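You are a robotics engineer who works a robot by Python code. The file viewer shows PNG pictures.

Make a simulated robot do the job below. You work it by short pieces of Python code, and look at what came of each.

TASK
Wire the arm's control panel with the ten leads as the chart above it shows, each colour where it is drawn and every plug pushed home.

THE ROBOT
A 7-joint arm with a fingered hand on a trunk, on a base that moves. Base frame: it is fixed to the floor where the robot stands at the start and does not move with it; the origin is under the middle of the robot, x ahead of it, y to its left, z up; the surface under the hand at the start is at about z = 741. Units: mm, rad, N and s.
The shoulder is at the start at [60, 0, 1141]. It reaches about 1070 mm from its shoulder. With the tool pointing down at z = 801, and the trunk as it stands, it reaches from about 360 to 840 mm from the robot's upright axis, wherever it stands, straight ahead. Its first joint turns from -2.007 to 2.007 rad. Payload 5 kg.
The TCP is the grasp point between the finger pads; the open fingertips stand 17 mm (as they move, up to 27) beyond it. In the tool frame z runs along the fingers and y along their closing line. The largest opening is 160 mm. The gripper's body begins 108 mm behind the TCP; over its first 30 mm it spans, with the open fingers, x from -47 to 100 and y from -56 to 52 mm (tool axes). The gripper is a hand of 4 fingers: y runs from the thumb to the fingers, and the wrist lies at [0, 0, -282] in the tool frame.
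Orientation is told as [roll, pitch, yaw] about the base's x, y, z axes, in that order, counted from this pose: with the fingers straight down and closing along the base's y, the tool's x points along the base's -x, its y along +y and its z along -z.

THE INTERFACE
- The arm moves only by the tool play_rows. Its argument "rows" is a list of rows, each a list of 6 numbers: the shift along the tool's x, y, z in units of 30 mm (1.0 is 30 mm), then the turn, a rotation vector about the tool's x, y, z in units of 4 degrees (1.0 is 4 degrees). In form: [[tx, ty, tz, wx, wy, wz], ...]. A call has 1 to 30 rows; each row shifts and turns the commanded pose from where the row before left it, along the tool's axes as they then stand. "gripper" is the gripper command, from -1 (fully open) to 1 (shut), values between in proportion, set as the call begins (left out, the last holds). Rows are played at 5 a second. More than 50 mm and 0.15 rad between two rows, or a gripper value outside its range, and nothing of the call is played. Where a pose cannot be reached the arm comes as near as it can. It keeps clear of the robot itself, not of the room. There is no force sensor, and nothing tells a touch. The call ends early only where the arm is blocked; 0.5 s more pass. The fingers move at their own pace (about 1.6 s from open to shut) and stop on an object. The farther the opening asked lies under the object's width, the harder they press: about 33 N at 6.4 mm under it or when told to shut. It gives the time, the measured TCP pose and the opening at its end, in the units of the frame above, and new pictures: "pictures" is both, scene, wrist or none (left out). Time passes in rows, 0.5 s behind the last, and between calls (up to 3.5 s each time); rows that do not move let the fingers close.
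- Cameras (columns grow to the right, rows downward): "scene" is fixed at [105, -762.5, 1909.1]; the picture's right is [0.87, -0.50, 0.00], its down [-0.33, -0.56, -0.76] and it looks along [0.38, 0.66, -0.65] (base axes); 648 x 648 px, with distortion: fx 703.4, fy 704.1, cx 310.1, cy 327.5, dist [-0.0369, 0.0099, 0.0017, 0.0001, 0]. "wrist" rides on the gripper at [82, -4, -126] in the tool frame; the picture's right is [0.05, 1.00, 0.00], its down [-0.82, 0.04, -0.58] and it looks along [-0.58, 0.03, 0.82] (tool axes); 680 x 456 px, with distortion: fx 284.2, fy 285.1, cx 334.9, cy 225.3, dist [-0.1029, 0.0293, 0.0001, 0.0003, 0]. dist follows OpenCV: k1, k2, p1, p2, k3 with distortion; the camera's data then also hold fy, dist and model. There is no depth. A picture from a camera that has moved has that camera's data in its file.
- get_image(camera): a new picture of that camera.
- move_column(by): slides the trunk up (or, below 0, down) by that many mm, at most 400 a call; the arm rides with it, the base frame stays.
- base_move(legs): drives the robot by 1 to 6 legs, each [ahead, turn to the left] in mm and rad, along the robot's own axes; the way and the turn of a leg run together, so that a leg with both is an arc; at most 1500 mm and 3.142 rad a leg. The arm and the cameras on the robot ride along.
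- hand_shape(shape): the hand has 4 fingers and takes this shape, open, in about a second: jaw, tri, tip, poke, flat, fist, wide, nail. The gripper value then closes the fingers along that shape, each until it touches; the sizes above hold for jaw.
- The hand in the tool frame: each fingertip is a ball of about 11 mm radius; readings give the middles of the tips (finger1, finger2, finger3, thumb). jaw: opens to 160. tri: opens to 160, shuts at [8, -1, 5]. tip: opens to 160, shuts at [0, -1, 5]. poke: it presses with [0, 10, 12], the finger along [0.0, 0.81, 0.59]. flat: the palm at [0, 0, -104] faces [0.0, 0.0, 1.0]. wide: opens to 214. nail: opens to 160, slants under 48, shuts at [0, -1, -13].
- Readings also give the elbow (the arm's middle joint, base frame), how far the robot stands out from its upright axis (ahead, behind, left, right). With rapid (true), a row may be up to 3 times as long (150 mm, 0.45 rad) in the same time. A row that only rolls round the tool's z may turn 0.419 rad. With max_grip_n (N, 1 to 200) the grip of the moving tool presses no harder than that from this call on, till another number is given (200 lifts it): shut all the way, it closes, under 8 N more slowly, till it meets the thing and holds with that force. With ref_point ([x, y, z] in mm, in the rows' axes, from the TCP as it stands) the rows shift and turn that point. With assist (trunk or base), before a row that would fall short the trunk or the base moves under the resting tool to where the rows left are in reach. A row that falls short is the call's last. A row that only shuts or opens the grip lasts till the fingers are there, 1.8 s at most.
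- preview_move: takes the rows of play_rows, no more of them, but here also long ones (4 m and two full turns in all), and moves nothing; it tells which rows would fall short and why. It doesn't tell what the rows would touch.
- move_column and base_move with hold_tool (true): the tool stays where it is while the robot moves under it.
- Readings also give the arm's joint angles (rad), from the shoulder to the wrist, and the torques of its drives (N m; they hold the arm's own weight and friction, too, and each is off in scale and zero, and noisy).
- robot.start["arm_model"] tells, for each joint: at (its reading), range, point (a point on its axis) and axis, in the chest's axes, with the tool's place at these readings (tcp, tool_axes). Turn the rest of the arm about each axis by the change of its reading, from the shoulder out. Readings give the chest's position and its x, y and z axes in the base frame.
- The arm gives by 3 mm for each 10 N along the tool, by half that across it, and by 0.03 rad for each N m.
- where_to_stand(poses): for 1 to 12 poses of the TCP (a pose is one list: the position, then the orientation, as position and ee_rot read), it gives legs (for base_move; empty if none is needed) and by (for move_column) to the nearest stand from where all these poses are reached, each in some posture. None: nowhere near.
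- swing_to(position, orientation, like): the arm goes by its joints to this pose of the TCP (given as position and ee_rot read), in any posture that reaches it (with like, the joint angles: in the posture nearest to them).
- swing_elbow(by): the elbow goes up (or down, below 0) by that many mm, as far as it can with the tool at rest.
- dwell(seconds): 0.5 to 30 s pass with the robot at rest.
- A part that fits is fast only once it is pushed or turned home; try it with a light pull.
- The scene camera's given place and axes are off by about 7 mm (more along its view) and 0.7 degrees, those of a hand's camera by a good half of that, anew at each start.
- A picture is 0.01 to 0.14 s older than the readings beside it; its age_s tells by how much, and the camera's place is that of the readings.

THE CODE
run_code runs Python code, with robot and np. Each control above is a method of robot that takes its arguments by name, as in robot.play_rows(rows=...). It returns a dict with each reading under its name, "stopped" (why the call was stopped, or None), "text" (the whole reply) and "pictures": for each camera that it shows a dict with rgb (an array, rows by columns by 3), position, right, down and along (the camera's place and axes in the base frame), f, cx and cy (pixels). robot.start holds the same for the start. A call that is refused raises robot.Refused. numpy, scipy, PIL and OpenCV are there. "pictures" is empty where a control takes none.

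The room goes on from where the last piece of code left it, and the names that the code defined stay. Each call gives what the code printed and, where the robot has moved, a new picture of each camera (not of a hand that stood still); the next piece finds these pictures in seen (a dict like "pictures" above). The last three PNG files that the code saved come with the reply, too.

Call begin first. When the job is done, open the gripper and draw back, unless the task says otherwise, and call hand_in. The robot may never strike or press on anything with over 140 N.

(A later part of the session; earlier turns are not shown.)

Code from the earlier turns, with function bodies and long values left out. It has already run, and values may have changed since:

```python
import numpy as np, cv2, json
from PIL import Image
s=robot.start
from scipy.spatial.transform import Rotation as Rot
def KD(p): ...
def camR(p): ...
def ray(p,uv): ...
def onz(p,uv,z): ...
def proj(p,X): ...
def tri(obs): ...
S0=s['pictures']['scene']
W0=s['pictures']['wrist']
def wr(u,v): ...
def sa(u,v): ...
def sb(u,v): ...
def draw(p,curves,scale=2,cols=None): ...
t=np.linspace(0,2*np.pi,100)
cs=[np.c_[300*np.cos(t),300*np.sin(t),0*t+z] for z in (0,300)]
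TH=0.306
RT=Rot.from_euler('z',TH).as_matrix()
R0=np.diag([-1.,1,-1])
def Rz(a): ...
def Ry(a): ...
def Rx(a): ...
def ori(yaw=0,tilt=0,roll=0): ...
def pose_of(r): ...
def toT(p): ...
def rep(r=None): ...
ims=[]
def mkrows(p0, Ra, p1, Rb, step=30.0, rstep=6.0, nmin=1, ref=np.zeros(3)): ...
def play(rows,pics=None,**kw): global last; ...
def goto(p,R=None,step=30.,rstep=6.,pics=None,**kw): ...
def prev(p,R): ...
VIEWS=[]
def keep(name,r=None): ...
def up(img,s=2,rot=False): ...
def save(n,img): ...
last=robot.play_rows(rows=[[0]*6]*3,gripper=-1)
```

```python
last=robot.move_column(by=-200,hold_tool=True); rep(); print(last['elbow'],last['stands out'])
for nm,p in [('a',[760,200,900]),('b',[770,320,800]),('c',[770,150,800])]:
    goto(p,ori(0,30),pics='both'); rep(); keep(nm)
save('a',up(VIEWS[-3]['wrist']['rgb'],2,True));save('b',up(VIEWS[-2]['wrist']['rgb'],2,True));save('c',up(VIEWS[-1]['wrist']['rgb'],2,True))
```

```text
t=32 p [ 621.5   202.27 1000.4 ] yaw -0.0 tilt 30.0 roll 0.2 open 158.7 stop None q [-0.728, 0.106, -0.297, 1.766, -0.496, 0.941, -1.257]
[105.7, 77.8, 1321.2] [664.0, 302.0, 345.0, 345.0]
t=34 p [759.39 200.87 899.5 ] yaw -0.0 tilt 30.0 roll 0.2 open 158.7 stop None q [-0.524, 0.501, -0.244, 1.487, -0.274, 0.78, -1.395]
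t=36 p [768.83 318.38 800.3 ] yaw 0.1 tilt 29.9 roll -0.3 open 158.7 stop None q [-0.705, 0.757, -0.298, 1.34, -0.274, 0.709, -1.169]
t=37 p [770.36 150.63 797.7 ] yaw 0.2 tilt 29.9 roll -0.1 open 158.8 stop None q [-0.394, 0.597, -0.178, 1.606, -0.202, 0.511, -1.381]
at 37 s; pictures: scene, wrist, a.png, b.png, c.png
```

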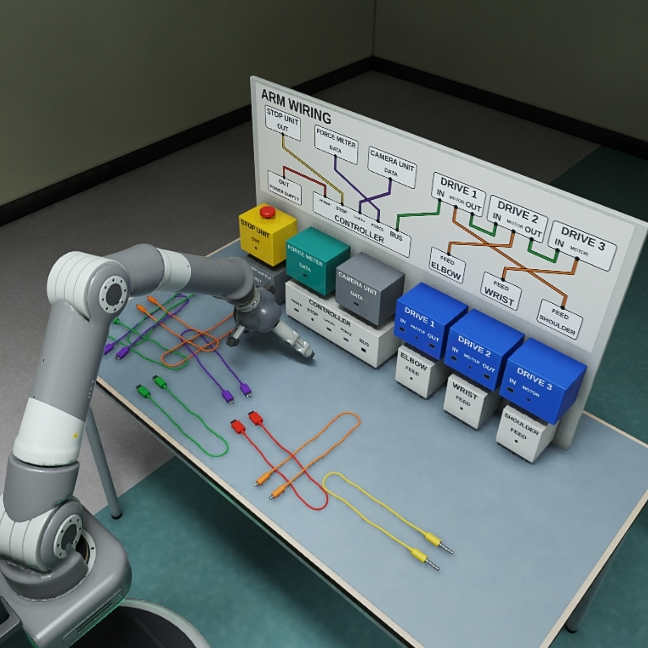

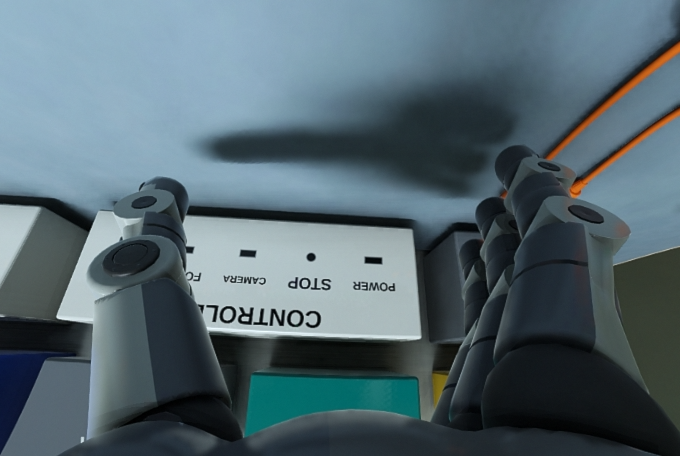

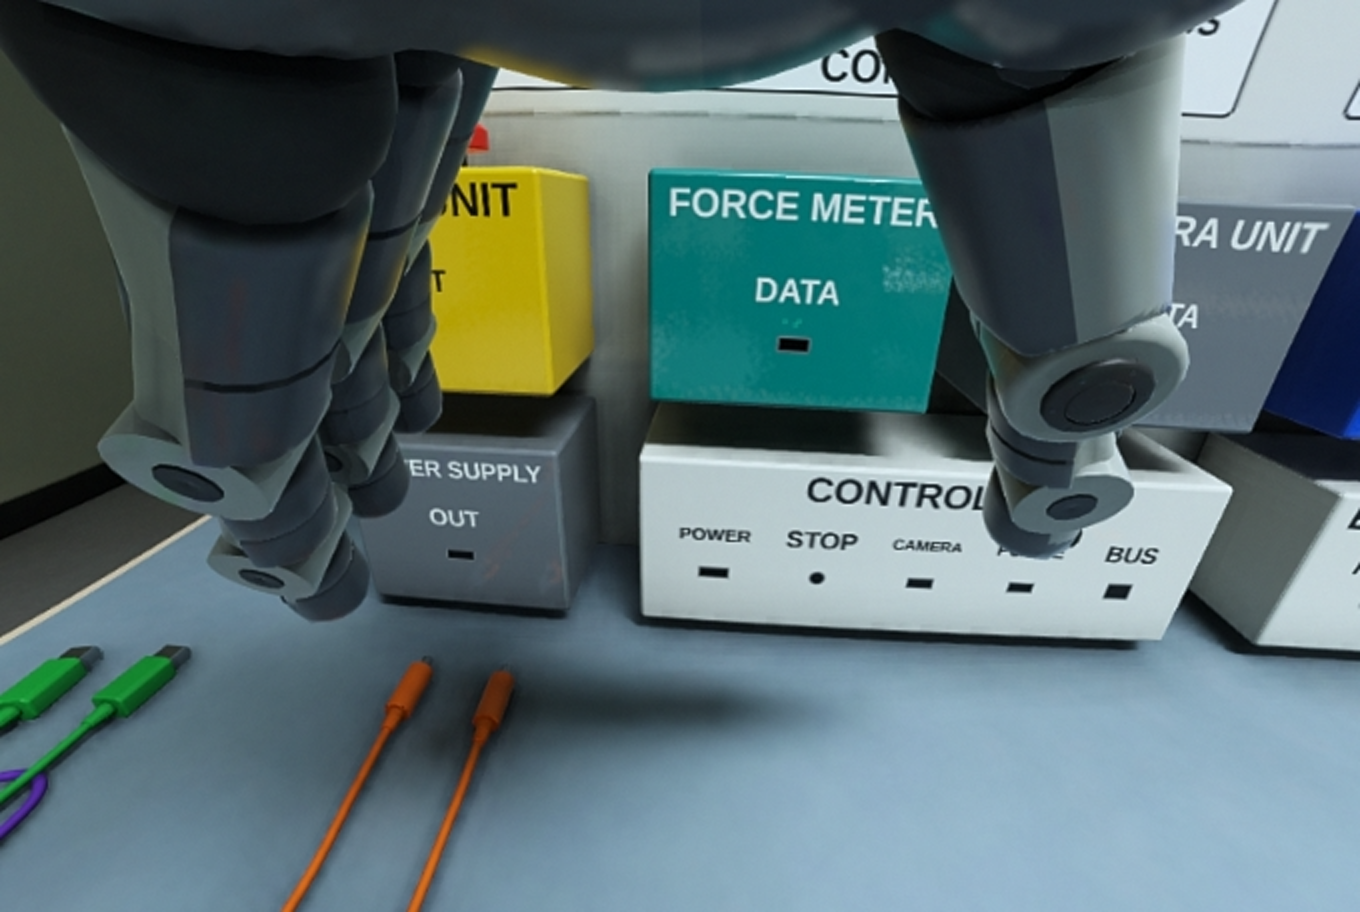

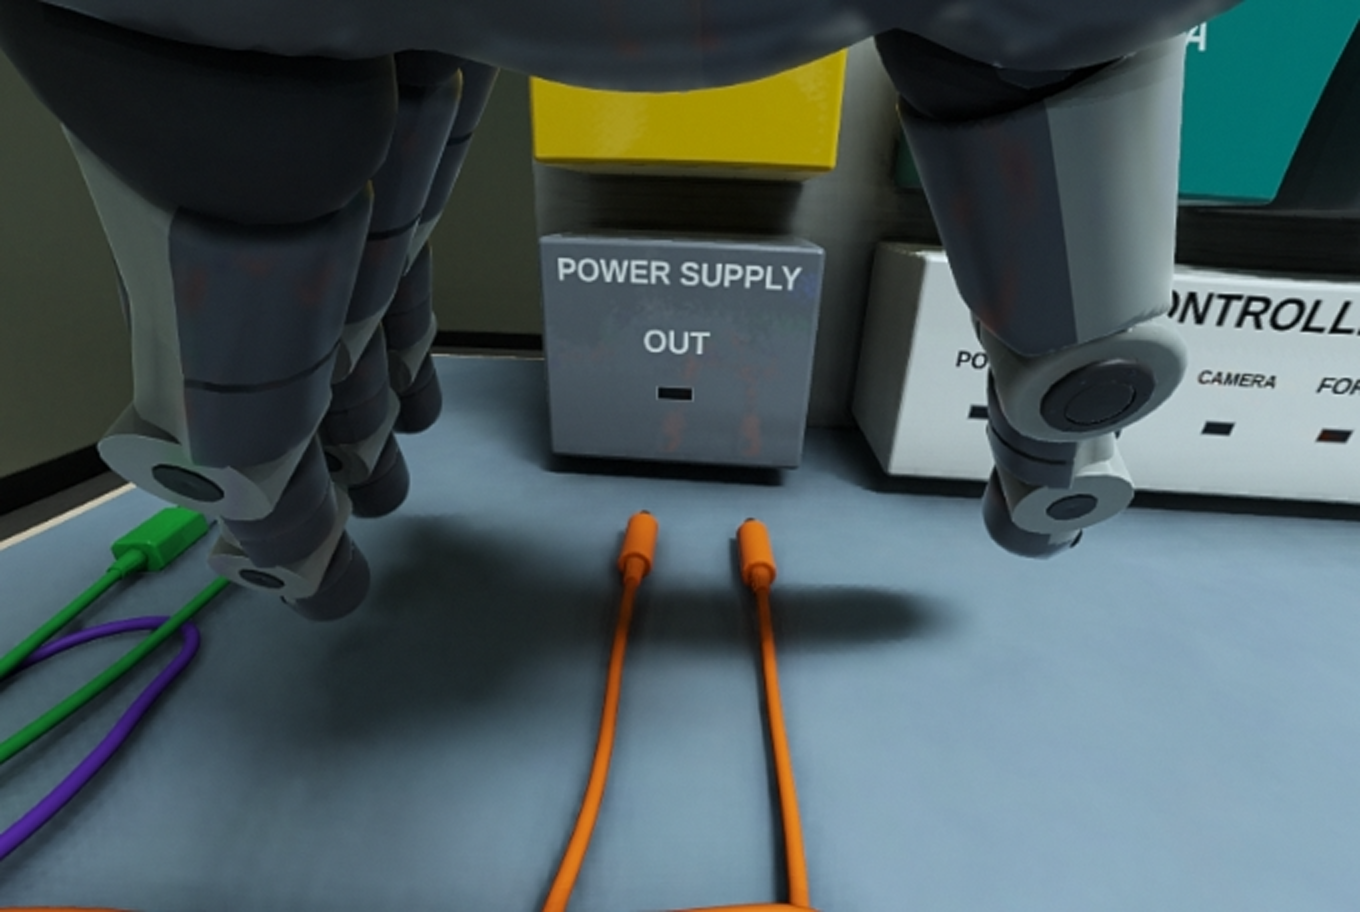

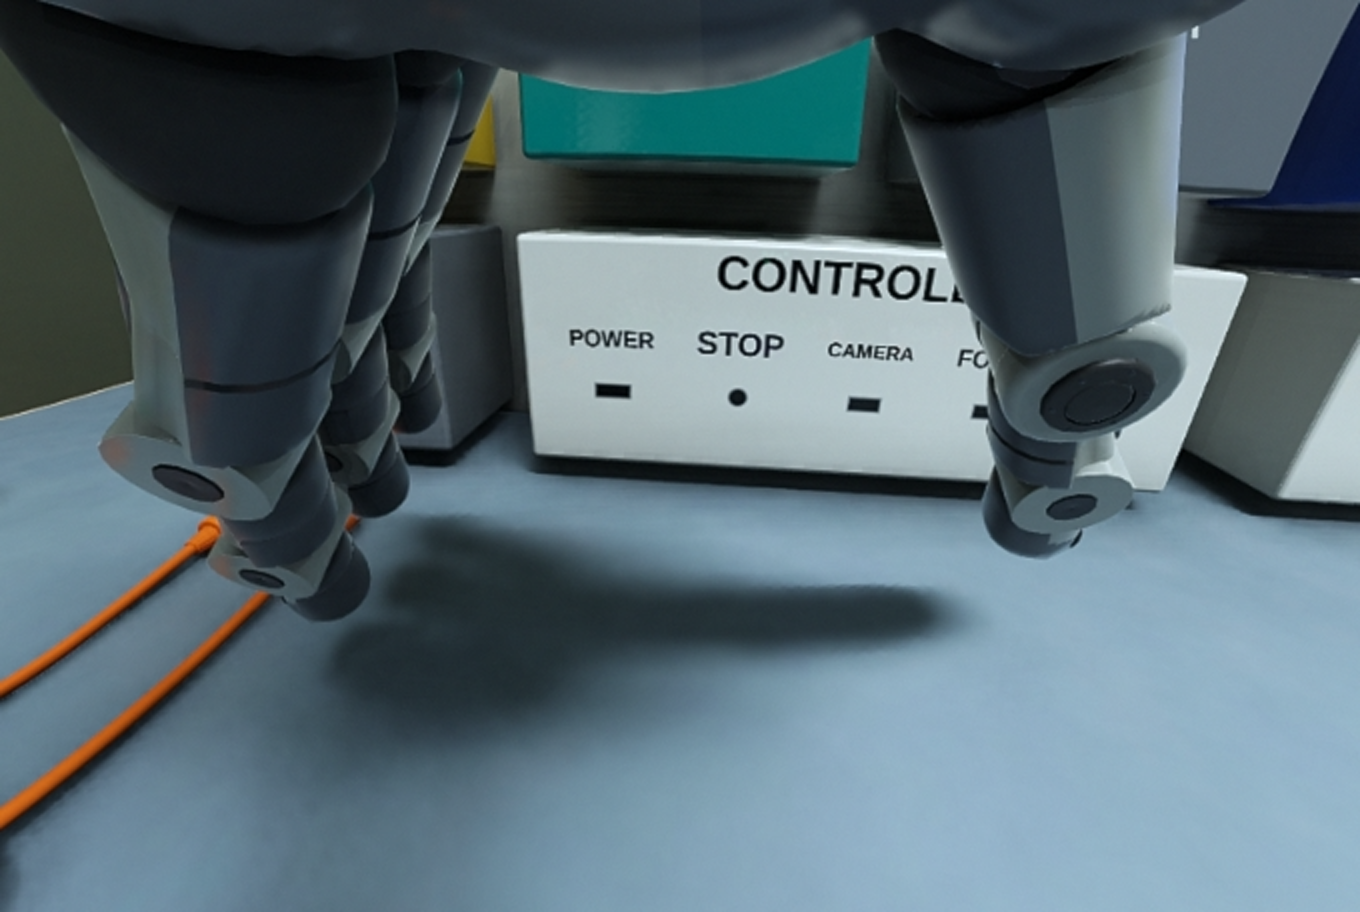

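```python
CMD=list(pose_of(last))
def go(p=None,R=None,step=30.,rstep=6.,pics=None,nmin=1,hold=0,**kw):
    # dead-reckoned commanded pose
    p=CMD[0] if p is None else np.array(p,float)
    R=CMD[1] if R is None else R
    r=play(mkrows(CMD[0],CMD[1],p,R,step,rstep,nmin)+[[0.]*6]*hold,pics,**kw)
    CMD[0],CMD[1]=p.copy(),R.copy()
    if r['stopped']: CMD[0],CMD[1]=pose_of(r)
    return r
def err():
    p,R=pose_of(last)
    return p-CMD[0], np.degrees(Rot.from_matrix(R@CMD[1].T).as_rotvec())
plan=[([770,50,810],0,30),([770,-50,810],0,30),([770,-150,810],0,30),([770,-290,810],0,30),([770,-420,810],0,30),
([770,-420,920],0,30),([770,-280,920],0,30),([770,-150,920],0,30),([770,0,920],0,30),([770,160,920],0,30),([770,320,920],0,30),
([700,280,900],15,20),([700,180,900],-15,20),([700,40,900],15,35),([700,-80,900],-15,35),([700,-220,900],10,15),([700,-350,900],-15,25),([620,-200,900],0,30),([620,100,900],0,30)]
for i,(p,y,t) in enumerate(plan):
    go(p,ori(y,t),pics='both',hold=2); d=keep('p%d'%i); d['cmd']=[c.copy() for c in CMD]; print(i,*err(),last['joint angles'],last['chest position'])
def sheet(imgs,nc=2):
    imgs=list(imgs)
    while len(imgs)%nc: imgs.append(np.zeros_like(imgs[0]))
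    return np.vstack([np.hstack(imgs[k:k+nc]) for k in range(0,len(imgs),nc)])
W=[v['wrist']['rgb'][::-1,::-1] for v in VIEWS[4:]]
save('a',sheet(W[:6]));save('b',sheet(W[6:12]));save('c',sheet(W[12:18]))
```

```text
0 [ 1.19 -0.31  0.9 ] [ 0.2  -0.31 -0.23] [-0.143, 0.531, -0.066, 1.674, -0.148, 0.475, -1.574] [0.1, 0.1, 941.0]
1 [ 1.87 -1.73  1.1 ] [ 0.2  -0.31 -0.23] [0.115, 0.532, 0.04, 1.674, -0.054, 0.475, -1.831] [0.1, 0.1, 941.0]
2 [0.51 0.33 0.1 ] [ 0.2  -0.31 -0.23] [0.367, 0.574, 0.154, 1.609, -0.017, 0.525, -2.056] [0.0, 0.4, 941.0]
3 [ 0.25 -0.22 -1.7 ] [ 0.2  -0.31 -0.23] [0.611, 0.702, 0.22, 1.4, 0.0, 0.679, -2.346] [0.1, 0.1, 940.6]
4 [-0.47  1.33 -1.5 ] [ 0.2  -0.31 -0.23] [0.756, 0.895, 0.243, 1.051, -0.07, 0.918, -2.552] [0.1, 0.1, 940.6]
5 [ 0.43 -1.78 -1.5 ] [ 0.2  -0.31 -0.23] [0.73, 0.833, 0.218, 0.876, -0.162, 1.189, -2.571] [0.2, 0.1, 940.6]
6 [-0.66 -0.49 -1.1 ] [ 0.1  -0.42 -0.29] [0.576, 0.586, 0.192, 1.293, -0.086, 0.925, -2.34] [0.1, -0.0, 940.7]
7 [-0.06  0.2   0.5 ] [ 0.2  -0.31 -0.23] [0.379, 0.461, 0.175, 1.489, -0.133, 0.796, -2.066] [0.0, 0.4, 940.7]
8 [-0.21 -1.57  0.1 ] [ 0.1  -0.31 -0.29] [0.087, 0.412, 0.122, 1.56, -0.281, 0.749, -1.698] [0.1, 0.1, 940.7]
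9 [ 0.63 -0.23  0.9 ] [ 0.2  -0.31 -0.23] [-0.232, 0.468, 0.066, 1.471, -0.476, 0.822, -1.346] [0.0, 0.3, 940.7]
10 [1.05 0.09 2.8 ] [ 0.1  -0.31 -0.4 ] [-0.518, 0.641, 0.0, 1.187, -0.604, 1.019, -1.168] [-0.6, -0.7, 940.5]
11 [-0.52  1.46 -0.3 ] [ 0.21 -0.36  0.05] [-0.328, 0.501, 0.162, 1.422, -0.457, 1.026, -1.562] [-0.5, -0.6, 940.5]
12 [0.1  0.17 0.3 ] [ 0.51 -0.37 -0.37] [-0.374, 0.443, -0.014, 1.504, -0.529, 1.065, -1.11] [-0.6, -0.5, 940.5]
13 [-0.37  1.26 -0.6 ] [ 0.36 -0.09 -0.22] [0.264, 0.25, 0.302, 1.897, 0.073, 0.483, -2.105] [-0.7, -0.3, 940.5]
14 [-0.49 -1.62  1.6 ] [ 0.53 -0.57  0.11] [0.012, 0.239, -0.079, 1.897, -0.302, 0.466, -1.368] [-0.7, -0.6, 940.5]
15 [-1.13 -0.06  0.6 ] [ 0.47 -0.45  0.08] [0.447, 0.522, 0.089, 1.37, -0.215, 1.21, -2.508] [-0.6, -0.6, 940.8]
16 [-1.49  0.33 -0.5 ] [ 0.15 -0.26  0.14] [0.539, 0.534, -0.007, 1.393, -0.066, 0.934, -2.206] [-0.6, -0.7, 940.8]
17 [-0.29 -0.08 -1.6 ] [-0.05 -0.42  0.14] [0.607, 0.18, 0.182, 1.946, 0.188, 0.653, -2.442] [-0.7, -0.6, 940.8]
18 [-0.44 -1.15 -2.  ] [ 0.05 -0.37  0.09] [0.058, 0.099, 0.312, 2.047, -0.463, 0.583, -1.244] [-0.5, -0.7, 940.8]
at 68 s; pictures: scene, wrist, a.png, b.png, c.png
```

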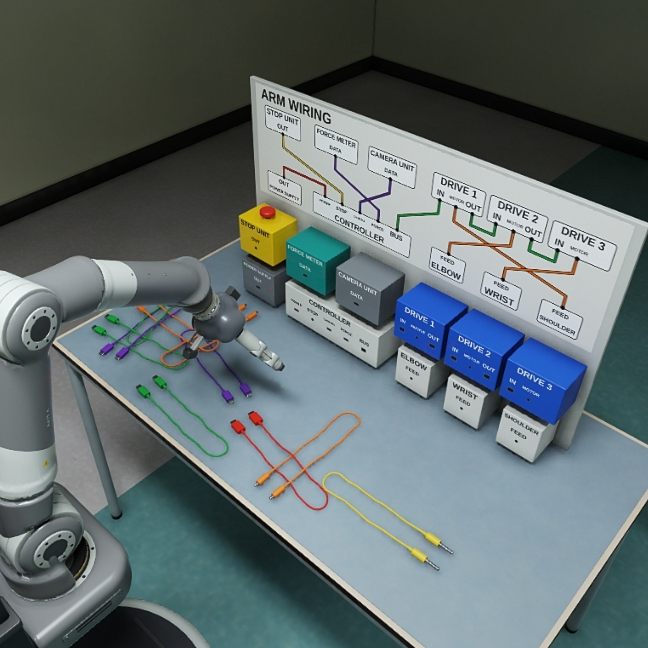

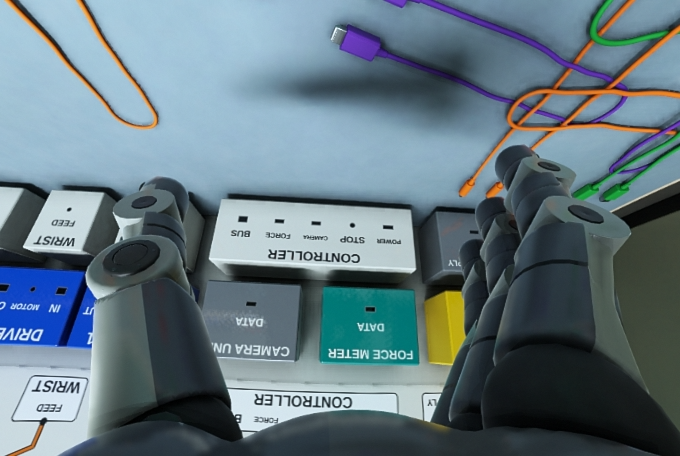

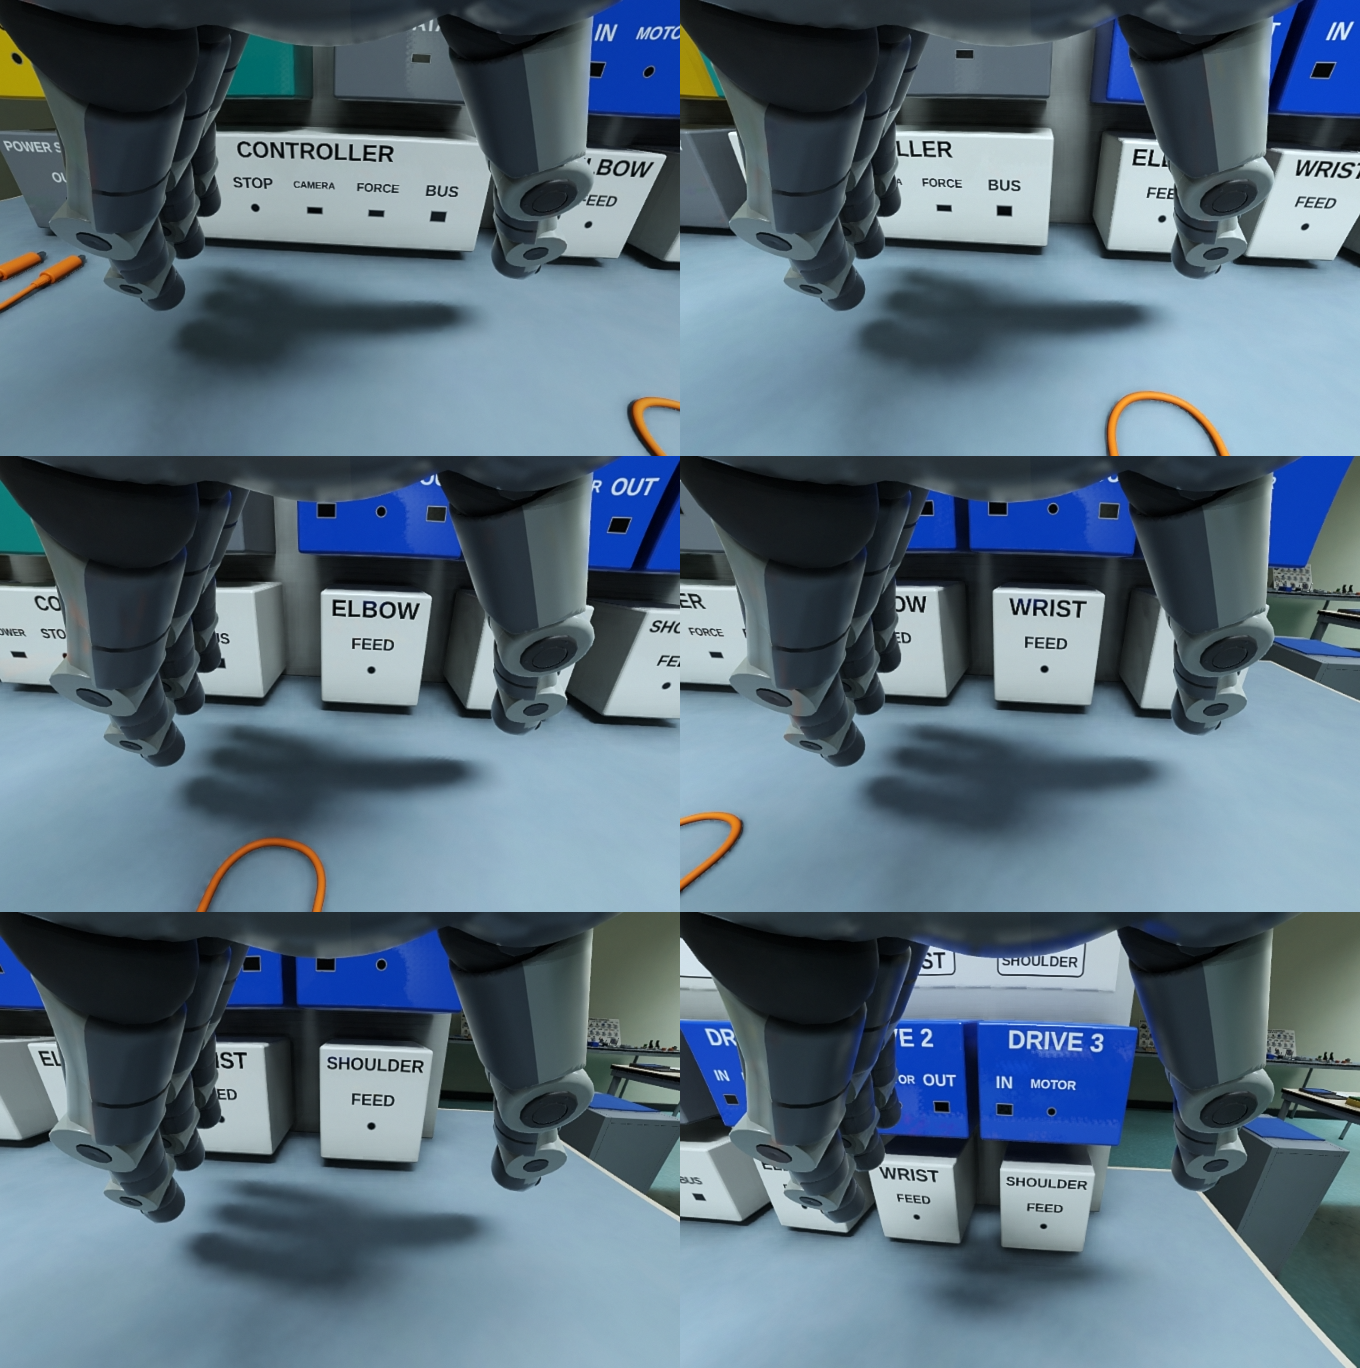

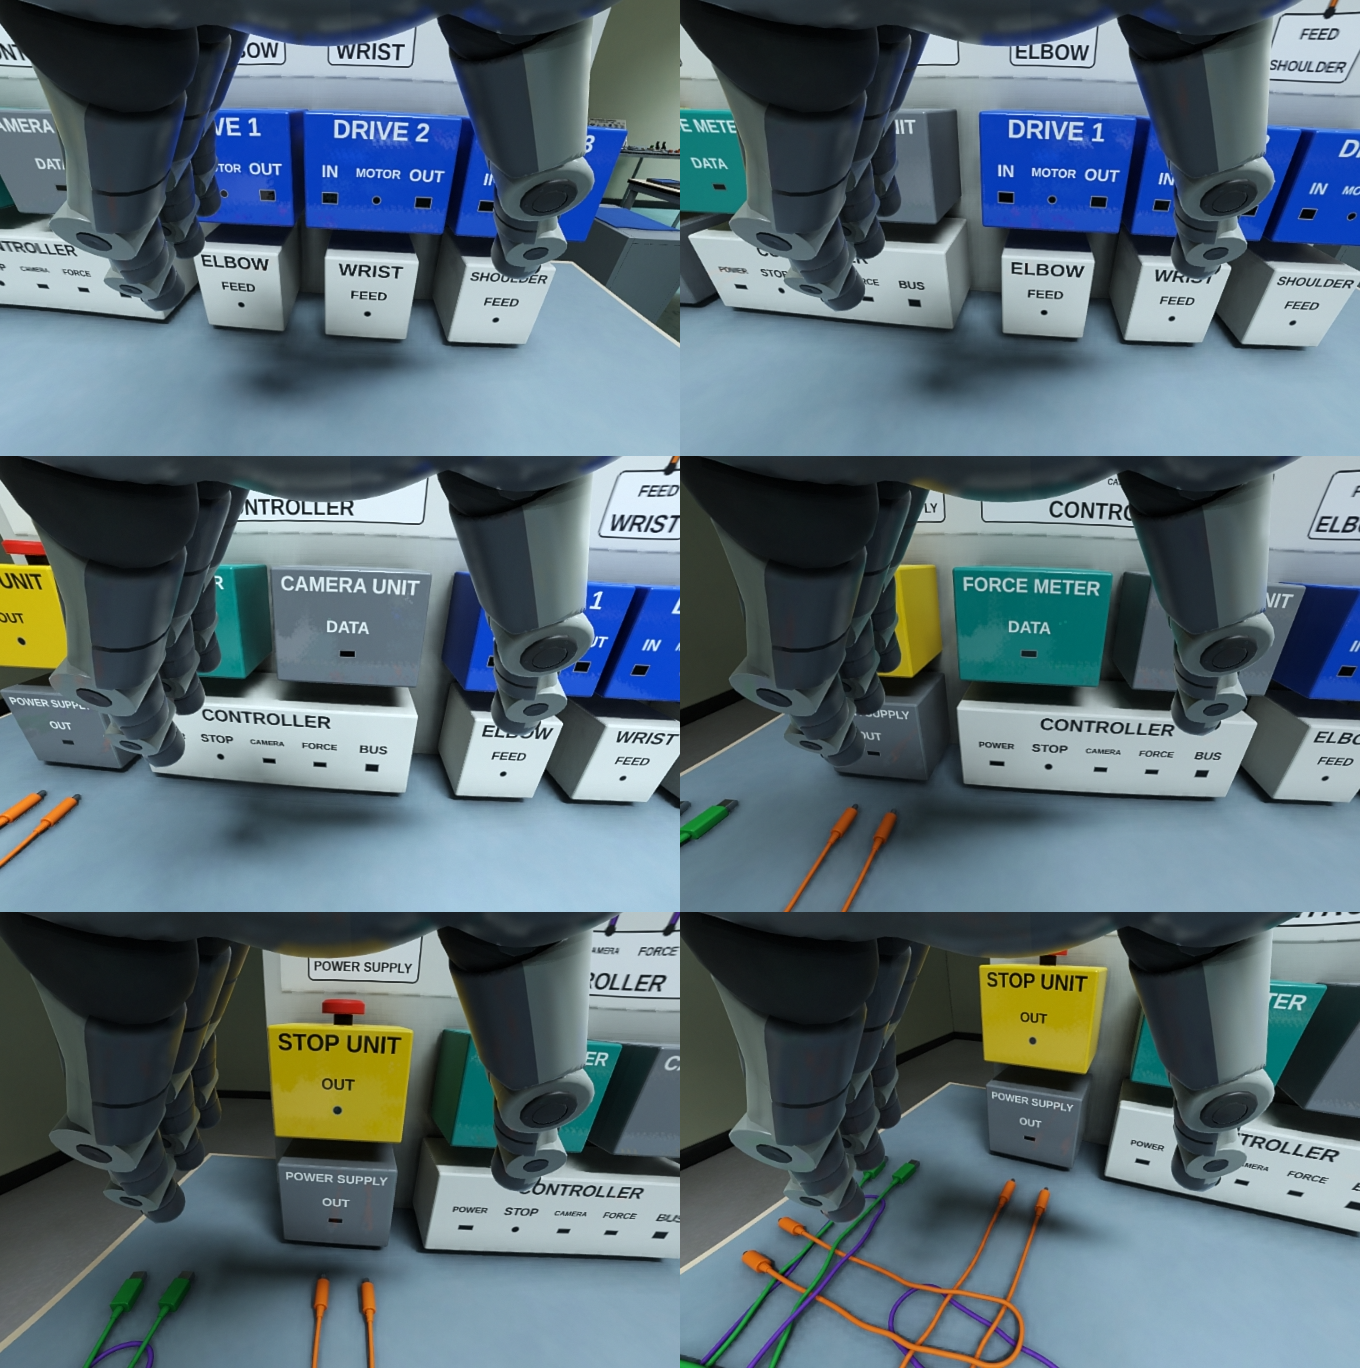

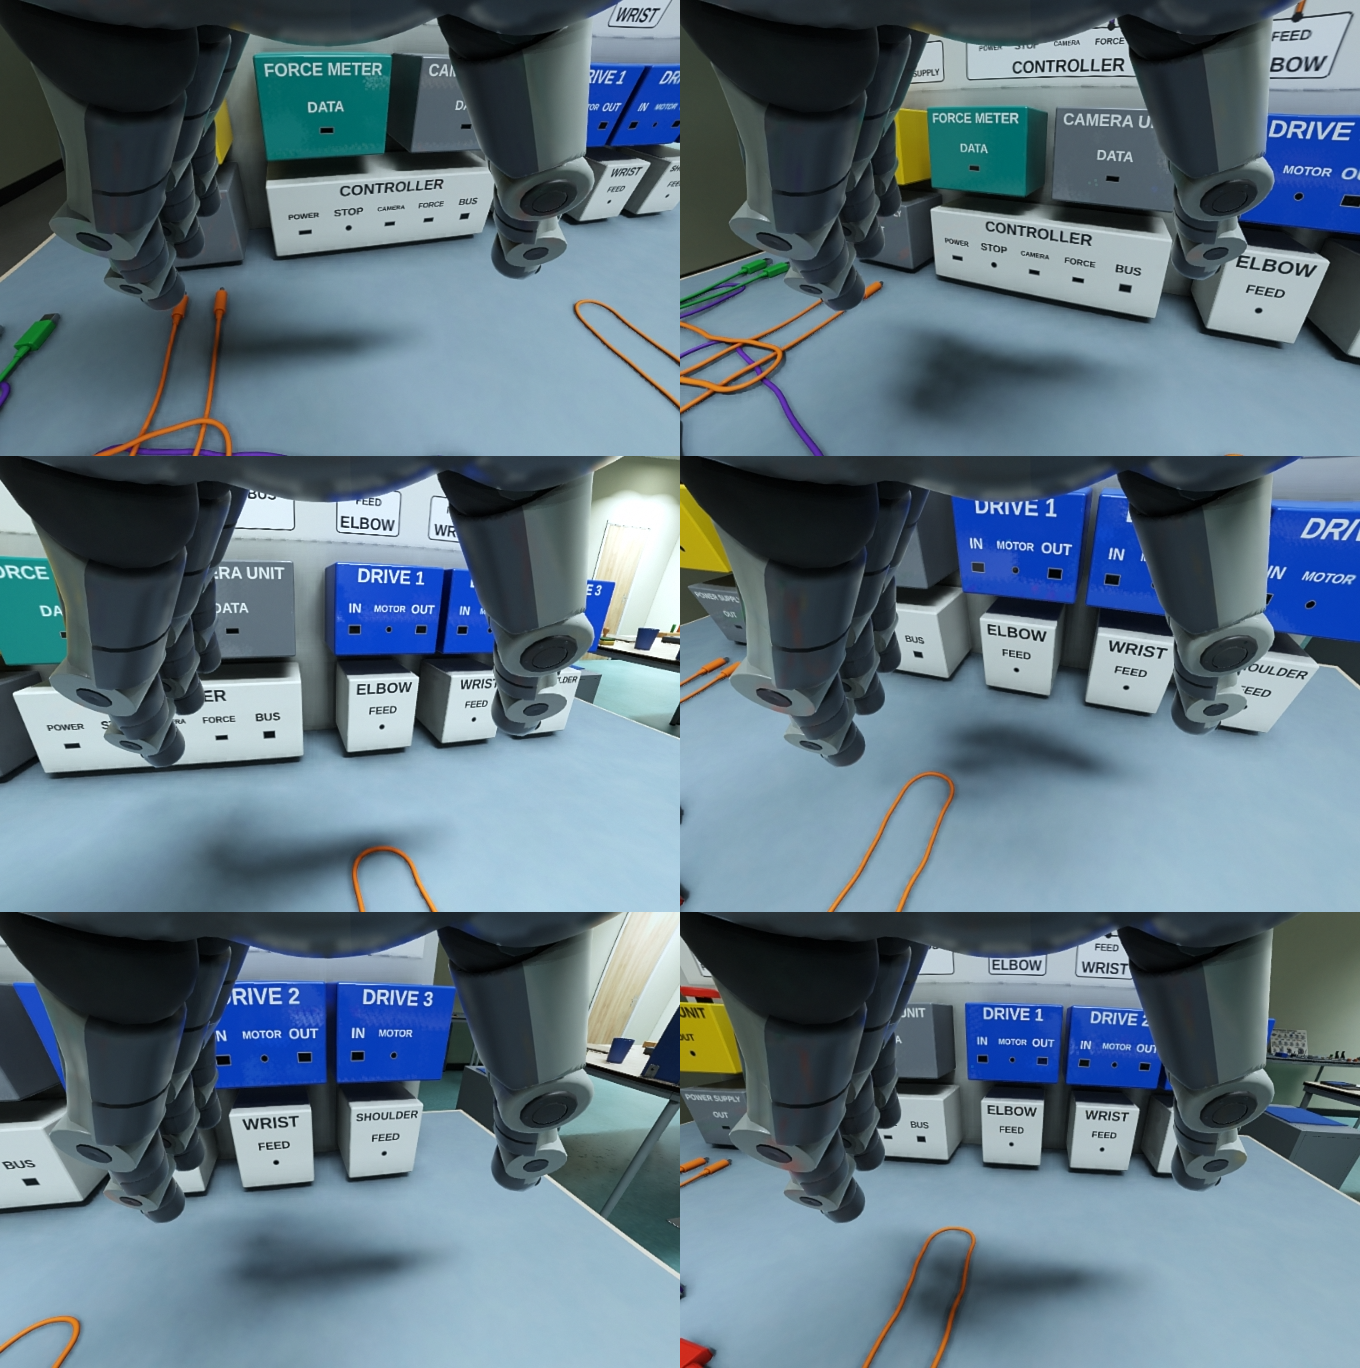

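```python
import pickle
pickle.dump(VIEWS,open('views0.pkl','wb'))
def rect(p,o,ex,ey,w,h,res=4,interp=cv2.INTER_CUBIC):
    # picture of the plane through o; ex = picture right, ey = picture down; w,h in mm; res px/mm
    nx,ny=int(round(w*res)),int(round(h*res))
    a=(np.arange(nx)-(nx-1)/2)/res;b=(np.arange(ny)-(ny-1)/2)/res
    X=np.array(o,float)+a[None,:,None]*np.array(ex,float)+b[:,None,None]*np.array(ey,float)
    q=fproj(p,X).astype(np.float32)
    return cv2.remap(np.ascontiguousarray(p['rgb']),q[...,0],q[...,1],interp)
def fproj(p,X):
    Xc=(X-p['position'])@camR(p)
    z=np.maximum(Xc[...,2],1e-3);x=Xc[...,0]/z;y=Xc[...,1]/z
    k1,k2,p1,p2,k3=p['dist'];r2=x*x+y*y;g=1+k1*r2+k2*r2*r2+k3*r2**3
    xd=x*g+2*p1*x*y+p2*(r2+2*x*x);yd=y*g+p1*(r2+2*y*y)+2*p2*x*y
    return np.stack([p['f']*xd+p['cx'],p['fy']*yd+p['cy']],-1)
SOCK={'STOP':(324,920,'Y'),'PS':(324,798,'R'),'FM':(159,920,'P'),'CU':(4,920,'P'),'CPOW':(188,798,'R'),'CSTOP':(134,798,'Y'),'CCAM':(80,798,'P'),'CFORCE':(26,798,'P'),'CBUS':(-28,798,'G'),
'D1IN':(-126,920,'G'),'D1M':(-168,920,'O'),'D1OUT':(-210,920,'G'),'D2IN':(-266,920,'G'),'D2M':(-308,920,'O'),'D2OUT':(-350,920,'G'),'D3IN':(-406,920,'G'),'D3M':(-448,920,'O'),'ELB':(-168,798,'O'),'WRI':(-308,798,'O'),'SHO':(-448,798,'O')}
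SP={k:np.array([853.,v[0],v[1]]) for k,v in SOCK.items()}
# mask of open hand
stack=np.array([v['wrist']['rgb'] for v in VIEWS],float)
hm=np.zeros((456,680),np.uint8)
for poly in [[(0,456),(80,440),(90,300),(82,260),(108,225),(110,195),(138,185),(150,172),(175,172),(192,195),(190,260),(240,400),(244,425),(330,405),(420,410),(445,360),(460,290),(456,245),(474,232),(472,200),(494,190),(492,155),(515,140),(545,150),(578,165),(578,190),(632,225),(626,300),(660,400),(680,456)]]:
    cv2.fillPoly(hm,[np.array(poly)],1)
hm=cv2.dilate(hm,np.ones((7,7)))
def visible(p,X,m=hm,rad=12):
    c=X+np.array([[0,a,b] for a in(-rad,0,rad) for b in (-rad*.8,0,rad*.8)])
    if ((c-p['position'])@p['along']).min()<40: return False
    d=(X-p['position']);
    if d[0]/np.linalg.norm(d)<0.6: return False
    q=np.round(fproj(p,c)).astype(int)
    if (q<3).any() or (q[:,0]>676).any() or (q[:,1]>452).any(): return False
    return not m[q[:,1],q[:,0]].any()
tiles=[]
for k in SP:
    row=[rect(v['wrist'],SP[k],[0,-1,0],[0,0,-1],36,30,2.5) for v in VIEWS if visible(v['wrist'],SP[k])][:12]
    row+= [np.zeros_like(row[0])]*(12-len(row)); tiles.append(np.hstack(row))
save('a',np.vstack(tiles))
```

```text
at 68 s; pictures: a.png
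```

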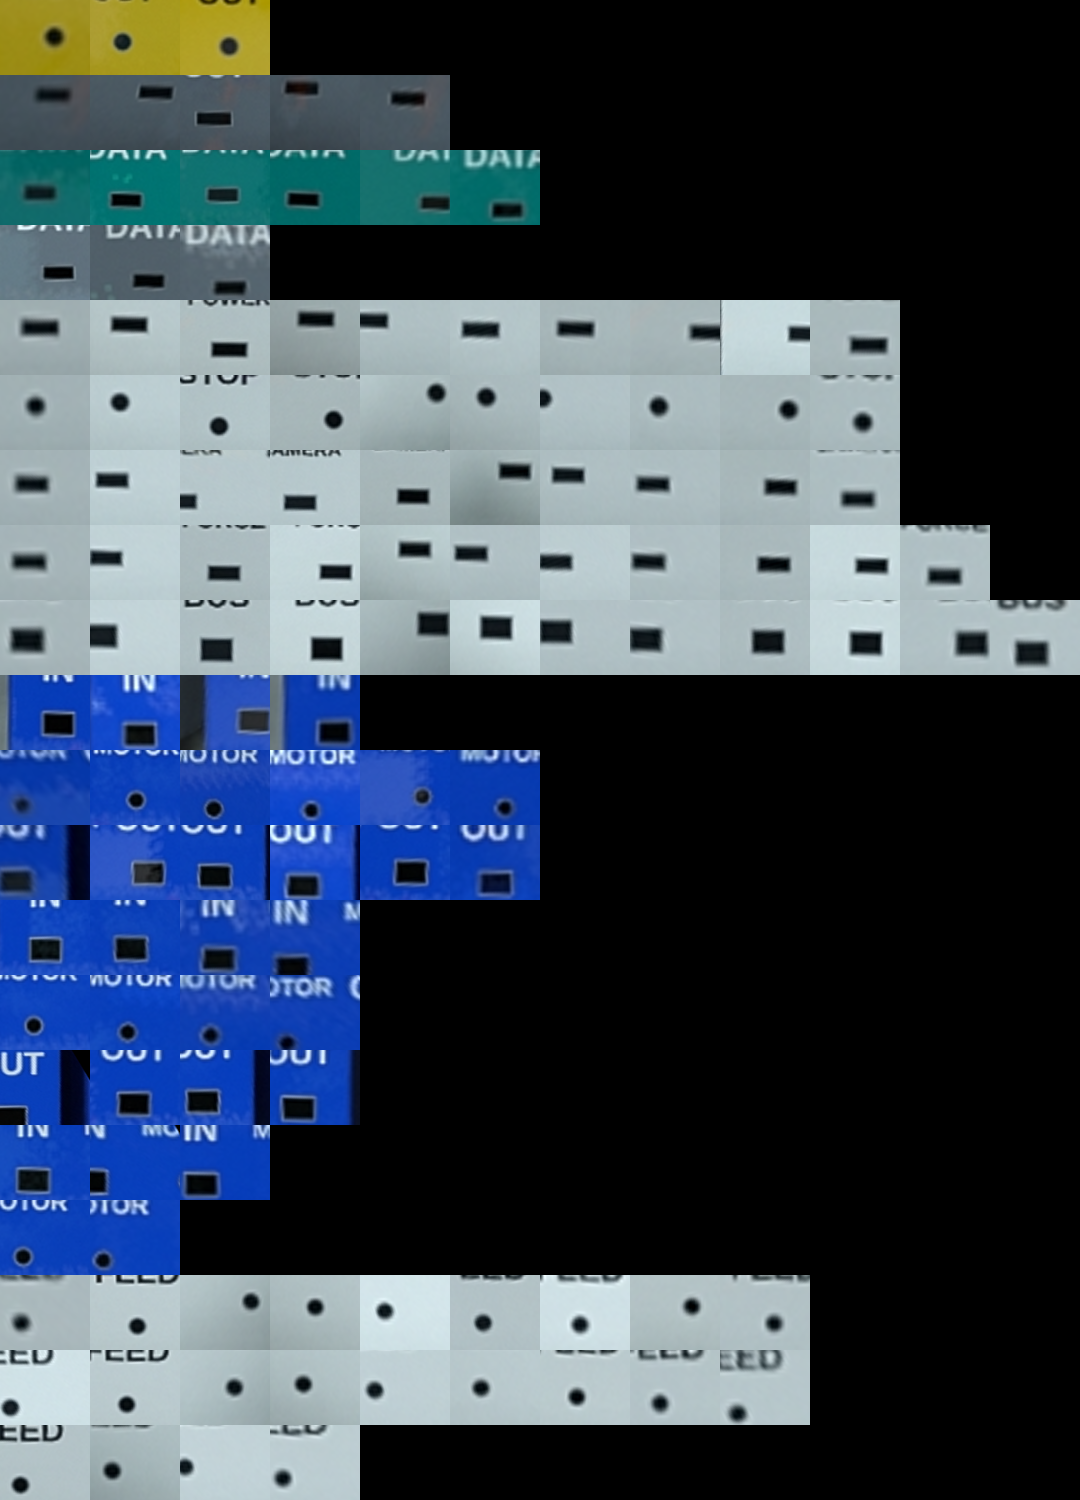

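```python
from scipy.optimize import least_squares
SZ={'R':(14.3,5.4),'P':(12.8,5.3),'G':(12.5,9.0),'Y':(7.3,7.3),'O':(6.4,6.4)}
def detsock(p,k,X=None,win=22,res=4,dbg=False):
    X=SP[k] if X is None else X
    typ=SOCK[k][2];w,h=SZ[typ]
    im=rect(p,X,[0,-1,0],[0,0,-1],2*win+w,2*win*.8+h,res).astype(float)
    g=im.max(2)
    bg=np.median(g); lo=np.percentile(g,0.5)
    best=None
    m=(g<(bg+lo)/2).astype(np.uint8)
    n,lab,st,cen=cv2.connectedComponentsWithStats(m)
    A=w*h*(np.pi/4 if typ in 'YO' else 1)*res*res
    for i in range(1,n):
        x,y,ww,hh,a=st[i]
        if x==0 or y==0 or x+ww>=g.shape[1] or y+hh>=g.shape[0]: continue
        if not(0.6<a/A<1.35 and 0.75<ww/res/w<1.25 and 0.7<hh/res/h<1.35): continue
        if a/(ww*hh)<(0.68 if typ in 'YO' else 0.78): continue
        d=np.linalg.norm(cen[i]-[(g.shape[1]-1)/2,(g.shape[0]-1)/2])
        if best is None or d<best[0]: best=(d,i)
    if best is None: return None
    i=best[1];mm=(lab==i).astype(np.uint8)
    inner=np.median(g[cv2.erode(mm,np.ones((5,5)))>0]) if cv2.erode(mm,np.ones((5,5))).any() else lo
    md=cv2.dilate(mm,np.ones((7,7)));ring=cv2.dilate(mm,np.ones((19,19)))-cv2.dilate(mm,np.ones((13,13)))
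    b=np.median(g[ring>0])
    wt=np.clip(((b-g)/(b-inner)-0.2)/0.6,0,1)*md
    yy,xx=np.mgrid[:g.shape[0],:g.shape[1]]
    cx=(wt*xx).sum()/wt.sum();cy=(wt*yy).sum()/wt.sum()
    P=X+np.array([0,-(cx-(g.shape[1]-1)/2)/res,-(cy-(g.shape[0]-1)/2)/res])
    return fproj(p,P),P,wt.sum()/res/res,(wt.sum(1).max()/res,wt.sum(0).max()/res)
# nominal camera in tool
Cs=[];Ps=[]
for v in VIEWS:
    Cs.append(v['R'].T@camR(v['wrist']));Ps.append(v['R'].T@(v['wrist']['position']-v['p']))
CAMR0=Rot.from_matrix(np.array(Cs)).mean().as_matrix();CAMP0=np.mean(Ps,0)
print(CAMP0,np.std(Ps,0),CAMR0)
WI={k:W0[k] for k in ('f','fy','cx','cy','dist')}
CAM=[CAMP0.copy(),CAMR0.copy()]
def mkcam(p,R,rgb=None,cam=None):
    cp,cR=cam or CAM
    M=R@cR
    return dict(WI,position=p+R@cp,right=M[:,0],down=M[:,1],along=M[:,2],rgb=rgb)
def collect(win=22):
    obs=[]
    for i,v in enumerate(VIEWS):
        c=v.get('cam',v['wrist'])
        for k in SP:
            if visible(c,SP[k],rad=10):
                d=detsock(c,k,win=win)
                if d is not None: obs.append((i,k,d[0],d))
    return obs
KEYS=list(SP)
def ba(obs):
    nv=len(VIEWS)
    X0=np.array([SP[k] for k in KEYS])
    oi=np.array([o[0] for o in obs]);ok=np.array([KEYS.index(o[1]) for o in obs]);uv=np.array([o[2] for o in obs])
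    def un(x):
        cam=[CAMP0+x[:3],CAMR0@Rot.from_rotvec(x[3:6]/200).as_matrix()]
        X=X0+x[6:66].reshape(-1,3);d=x[66:].reshape(nv,6)
        cams=[mkcam(v['p']+d[i,:3],Rot.from_rotvec(d[i,3:]/200).as_matrix()@v['R'],v['wrist']['rgb'],cam) for i,v in enumerate(VIEWS)]
        return cam,X,d,cams
    def f(x):
        cam,X,d,cams=un(x)
        r=np.zeros_like(uv)
        for i in range(nv):
            m=oi==i
            if m.any(): r[m]=fproj(cams[i],X[ok[m]])-uv[m]
        return np.r_[r.ravel()/0.15,(d[:,:3]/0.9).ravel(),(d[:,3:]/0.5).ravel(),x[:3]/4,x[3:6]/1.5,x[6:66]/100]
    o=least_squares(f,np.zeros(66+6*nv),loss='soft_l1',f_scale=2.5)
    return o,un(o.x)
for it in range(2):
    obs=collect(22 if it==0 else 7)
    o,(cam,X,d,cams)=ba(obs)
    r=o.fun[:2*len(obs)]*0.15
    print(len(obs),'rms',r.std(),np.abs(r).max(),'cam',o.x[:6],'pose sd',d.std(0))
    for k,x in zip(KEYS,X): SP[k]=x
    for v,c in zip(VIEWS,cams): v['cam']=c
CAM[:]=cam
for k in KEYS:
    oo=[q for q in obs if q[1]==k]
    print(k,SP[k],len(oo),np.median([q[3][3] for q in oo],0))
cov=np.linalg.inv(o.jac.T@o.jac);print(np.sqrt(np.diag(cov))[:12])
```

```text
[  83.13   -4.39 -125.02] [1.12 0.66 0.69] [[ 0.05 -0.82 -0.58]
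 [ 1.    0.04  0.03]
 [-0.   -0.58  0.82]]
127 rms 0.028813798796712 0.14490961198799823 cam [-3.07 -0.64 -2.38 -0.75  1.26 -1.49] pose sd [0.52 0.52 0.64 0.15 0.12 0.15]
135 rms 0.029729055917535278 0.1434787179401269 cam [-3.05 -0.6  -2.15 -0.81  1.3  -1.49] pose sd [0.53 0.52 0.65 0.15 0.12 0.15]
STOP [878.75 330.87 913.95] 3 [7.76 7.61]
PS [879.52 330.91 790.52] 5 [14.6   5.29]
FM [876.17 160.97 913.92] 6 [12.69  5.27]
CU [873.49   1.01 913.92] 3 [12.76  5.07]
CPOW [876.49 190.89 791.04] 10 [15.59  6.03]
CSTOP [875.59 135.96 791.04] 10 [7.73 7.53]
CCAM [874.61  81.02 791.1 ] 11 [13.67  6.05]
CFORCE [873.79  26.06 791.08] 11 [13.7   5.99]
CBUS [872.89 -28.85 791.09] 14 [13.4   9.46]
D1IN [ 871.51 -128.65  913.88] 4 [12.3   8.45]
D1M [ 870.53 -168.66  914.01] 7 [6.02 5.87]
D1OUT [ 870.07 -208.63  914.01] 6 [12.5  8.4]
D2IN [ 869.16 -263.54  913.96] 8 [12.46  8.57]
D2M [ 868.4  -303.44  914.01] 4 [5.89 5.87]
D2OUT [ 868.15 -343.46  913.89] 4 [12.59  8.5 ]
D3IN [ 867.13 -398.45  913.89] 3 [12.62  8.61]
D3M [ 866.42 -438.37  913.93] 3 [5.95 5.88]
ELB [ 870.73 -168.69  791.06] 9 [6.68 6.51]
WRI [ 868.63 -303.52  790.97] 10 [6.72 6.55]
SHO [ 866.37 -438.35  791.05] 4 [6.74 6.49]
[1.6  1.54 2.13 0.48 0.26 0.21 1.96 1.64 2.37 1.68 1.63 2.42]
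at 68 s; pictures: none, as the robot has not moved
```

```python
X=np.array([SP[k] for k in KEYS])
A=np.c_[np.ones(20),X[:,1],X[:,2]-850];co=np.linalg.lstsq(A,X[:,0],rcond=None)[0];print(co,X[:,0]-A@co)
dth=-np.arctan(co[1]);Q=Rot.from_euler('z',dth).as_matrix().T
TH+=dth;RT=Rot.from_euler('z',TH).as_matrix();print(TH)
def rotcam(c):
    for k in ('position','right','down','along'): c[k]=Q@c[k]
for v in VIEWS:
    v['p']=Q@v['p'];v['R']=Q@v['R']
    for c in ('wrist','scene','cam'): rotcam(v[c])
    if 'cmd' in v: v['cmd']=[Q@v['cmd'][0],Q@v['cmd'][1]]
for k in KEYS: SP[k]=Q@SP[k];print(k,SP[k])
CMD[0]=Q@CMD[0];CMD[1]=Q@CMD[1]
def keep(name,r=None):
    r=r or last
    p,R=pose_of(r)
    d=dict(name=name,p=p,R=R,cmd=[c.copy() for c in CMD],r={k:v for k,v in r.items() if k!='pictures'},**{k:toT(v) for k,v in r['pictures'].items()})
    if 'wrist' in d: d['cam']=mkcam(p,R,d['wrist']['rgb'])
    VIEWS.append(d); return d
ZT=741.
def top(c,u,v,w,h,res=2,z=None):
    return rect(c,[u,v,ZT+4 if z is None else z],[0,-1,0],[-1,0,0],w,h,res)
T=[]
for i,(p,y,t) in enumerate([([620,420,900],0,-10),([620,150,900],0,-10),([620,-80,900],0,-10),([620,-300,900],0,-10)]):
    go(p,ori(y,t),pics='both',hold=2); T.append(keep('t%d'%i));print(*err(),last['joint angles'])
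save('a',sheet([t['wrist']['rgb'][::-1,::-1] for t in T]))
save('b',top(toT(S0),640,0,1360,560,1))
```

```text
[873.5    0.02   0.  ] [-0.14  0.63  0.05 -0.03 -0.12 -0.13 -0.21 -0.13 -0.14  0.11 -0.22 -0.03 -0.05 -0.15  0.26  0.13  0.07 -0.02  0.08  0.02]
0.28969738364378805
STOP [873.24 345.15 913.95]
PS [874.01 345.2  790.52]
FM [873.43 175.23 913.92]
CU [873.36  15.25 913.92]
CPOW [873.27 205.15 791.04]
CSTOP [873.26 150.21 791.04]
CCAM [873.17  95.27 791.1 ]
CFORCE [873.25  40.3  791.08]
CBUS [873.24 -14.62 791.09]
D1IN [ 873.49 -114.42  913.88]
D1M [ 873.17 -154.45  914.01]
D1OUT [ 873.35 -194.42  914.01]
D2IN [ 873.34 -249.34  913.96]
D2M [ 873.23 -289.24  914.01]
D2OUT [ 873.64 -329.27  913.89]
D3IN [ 873.51 -384.26  913.89]
D3M [ 873.45 -424.19  913.93]
ELB [ 873.36 -154.47  791.06]
WRI [ 873.47 -289.32  790.97]
SHO [ 873.4  -424.17  791.05]
[ 0.39 -0.13 -0.7 ] [ 0.17 -0.49  0.1 ] [-0.518, 1.012, 0.288, 0.51, -0.918, 2.204, -1.67]
[ 0.25  0.18 -0.6 ] [-0.06 -0.2   0.08] [-0.017, 0.572, 0.33, 1.3, -0.665, 1.754, -1.768]
[-0.33 -1.41  0.2 ] [-0.06 -0.09  0.03] [0.307, 0.524, 0.239, 1.363, -0.665, 1.731, -2.152]
[-1.6  -0.58 -1.9 ] [ 0.06 -0.09  0.01] [0.545, 0.719, 0.136, 1.033, -0.761, 1.883, -2.583]
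at 78 s; pictures: scene, wrist, a.png, b.png
```

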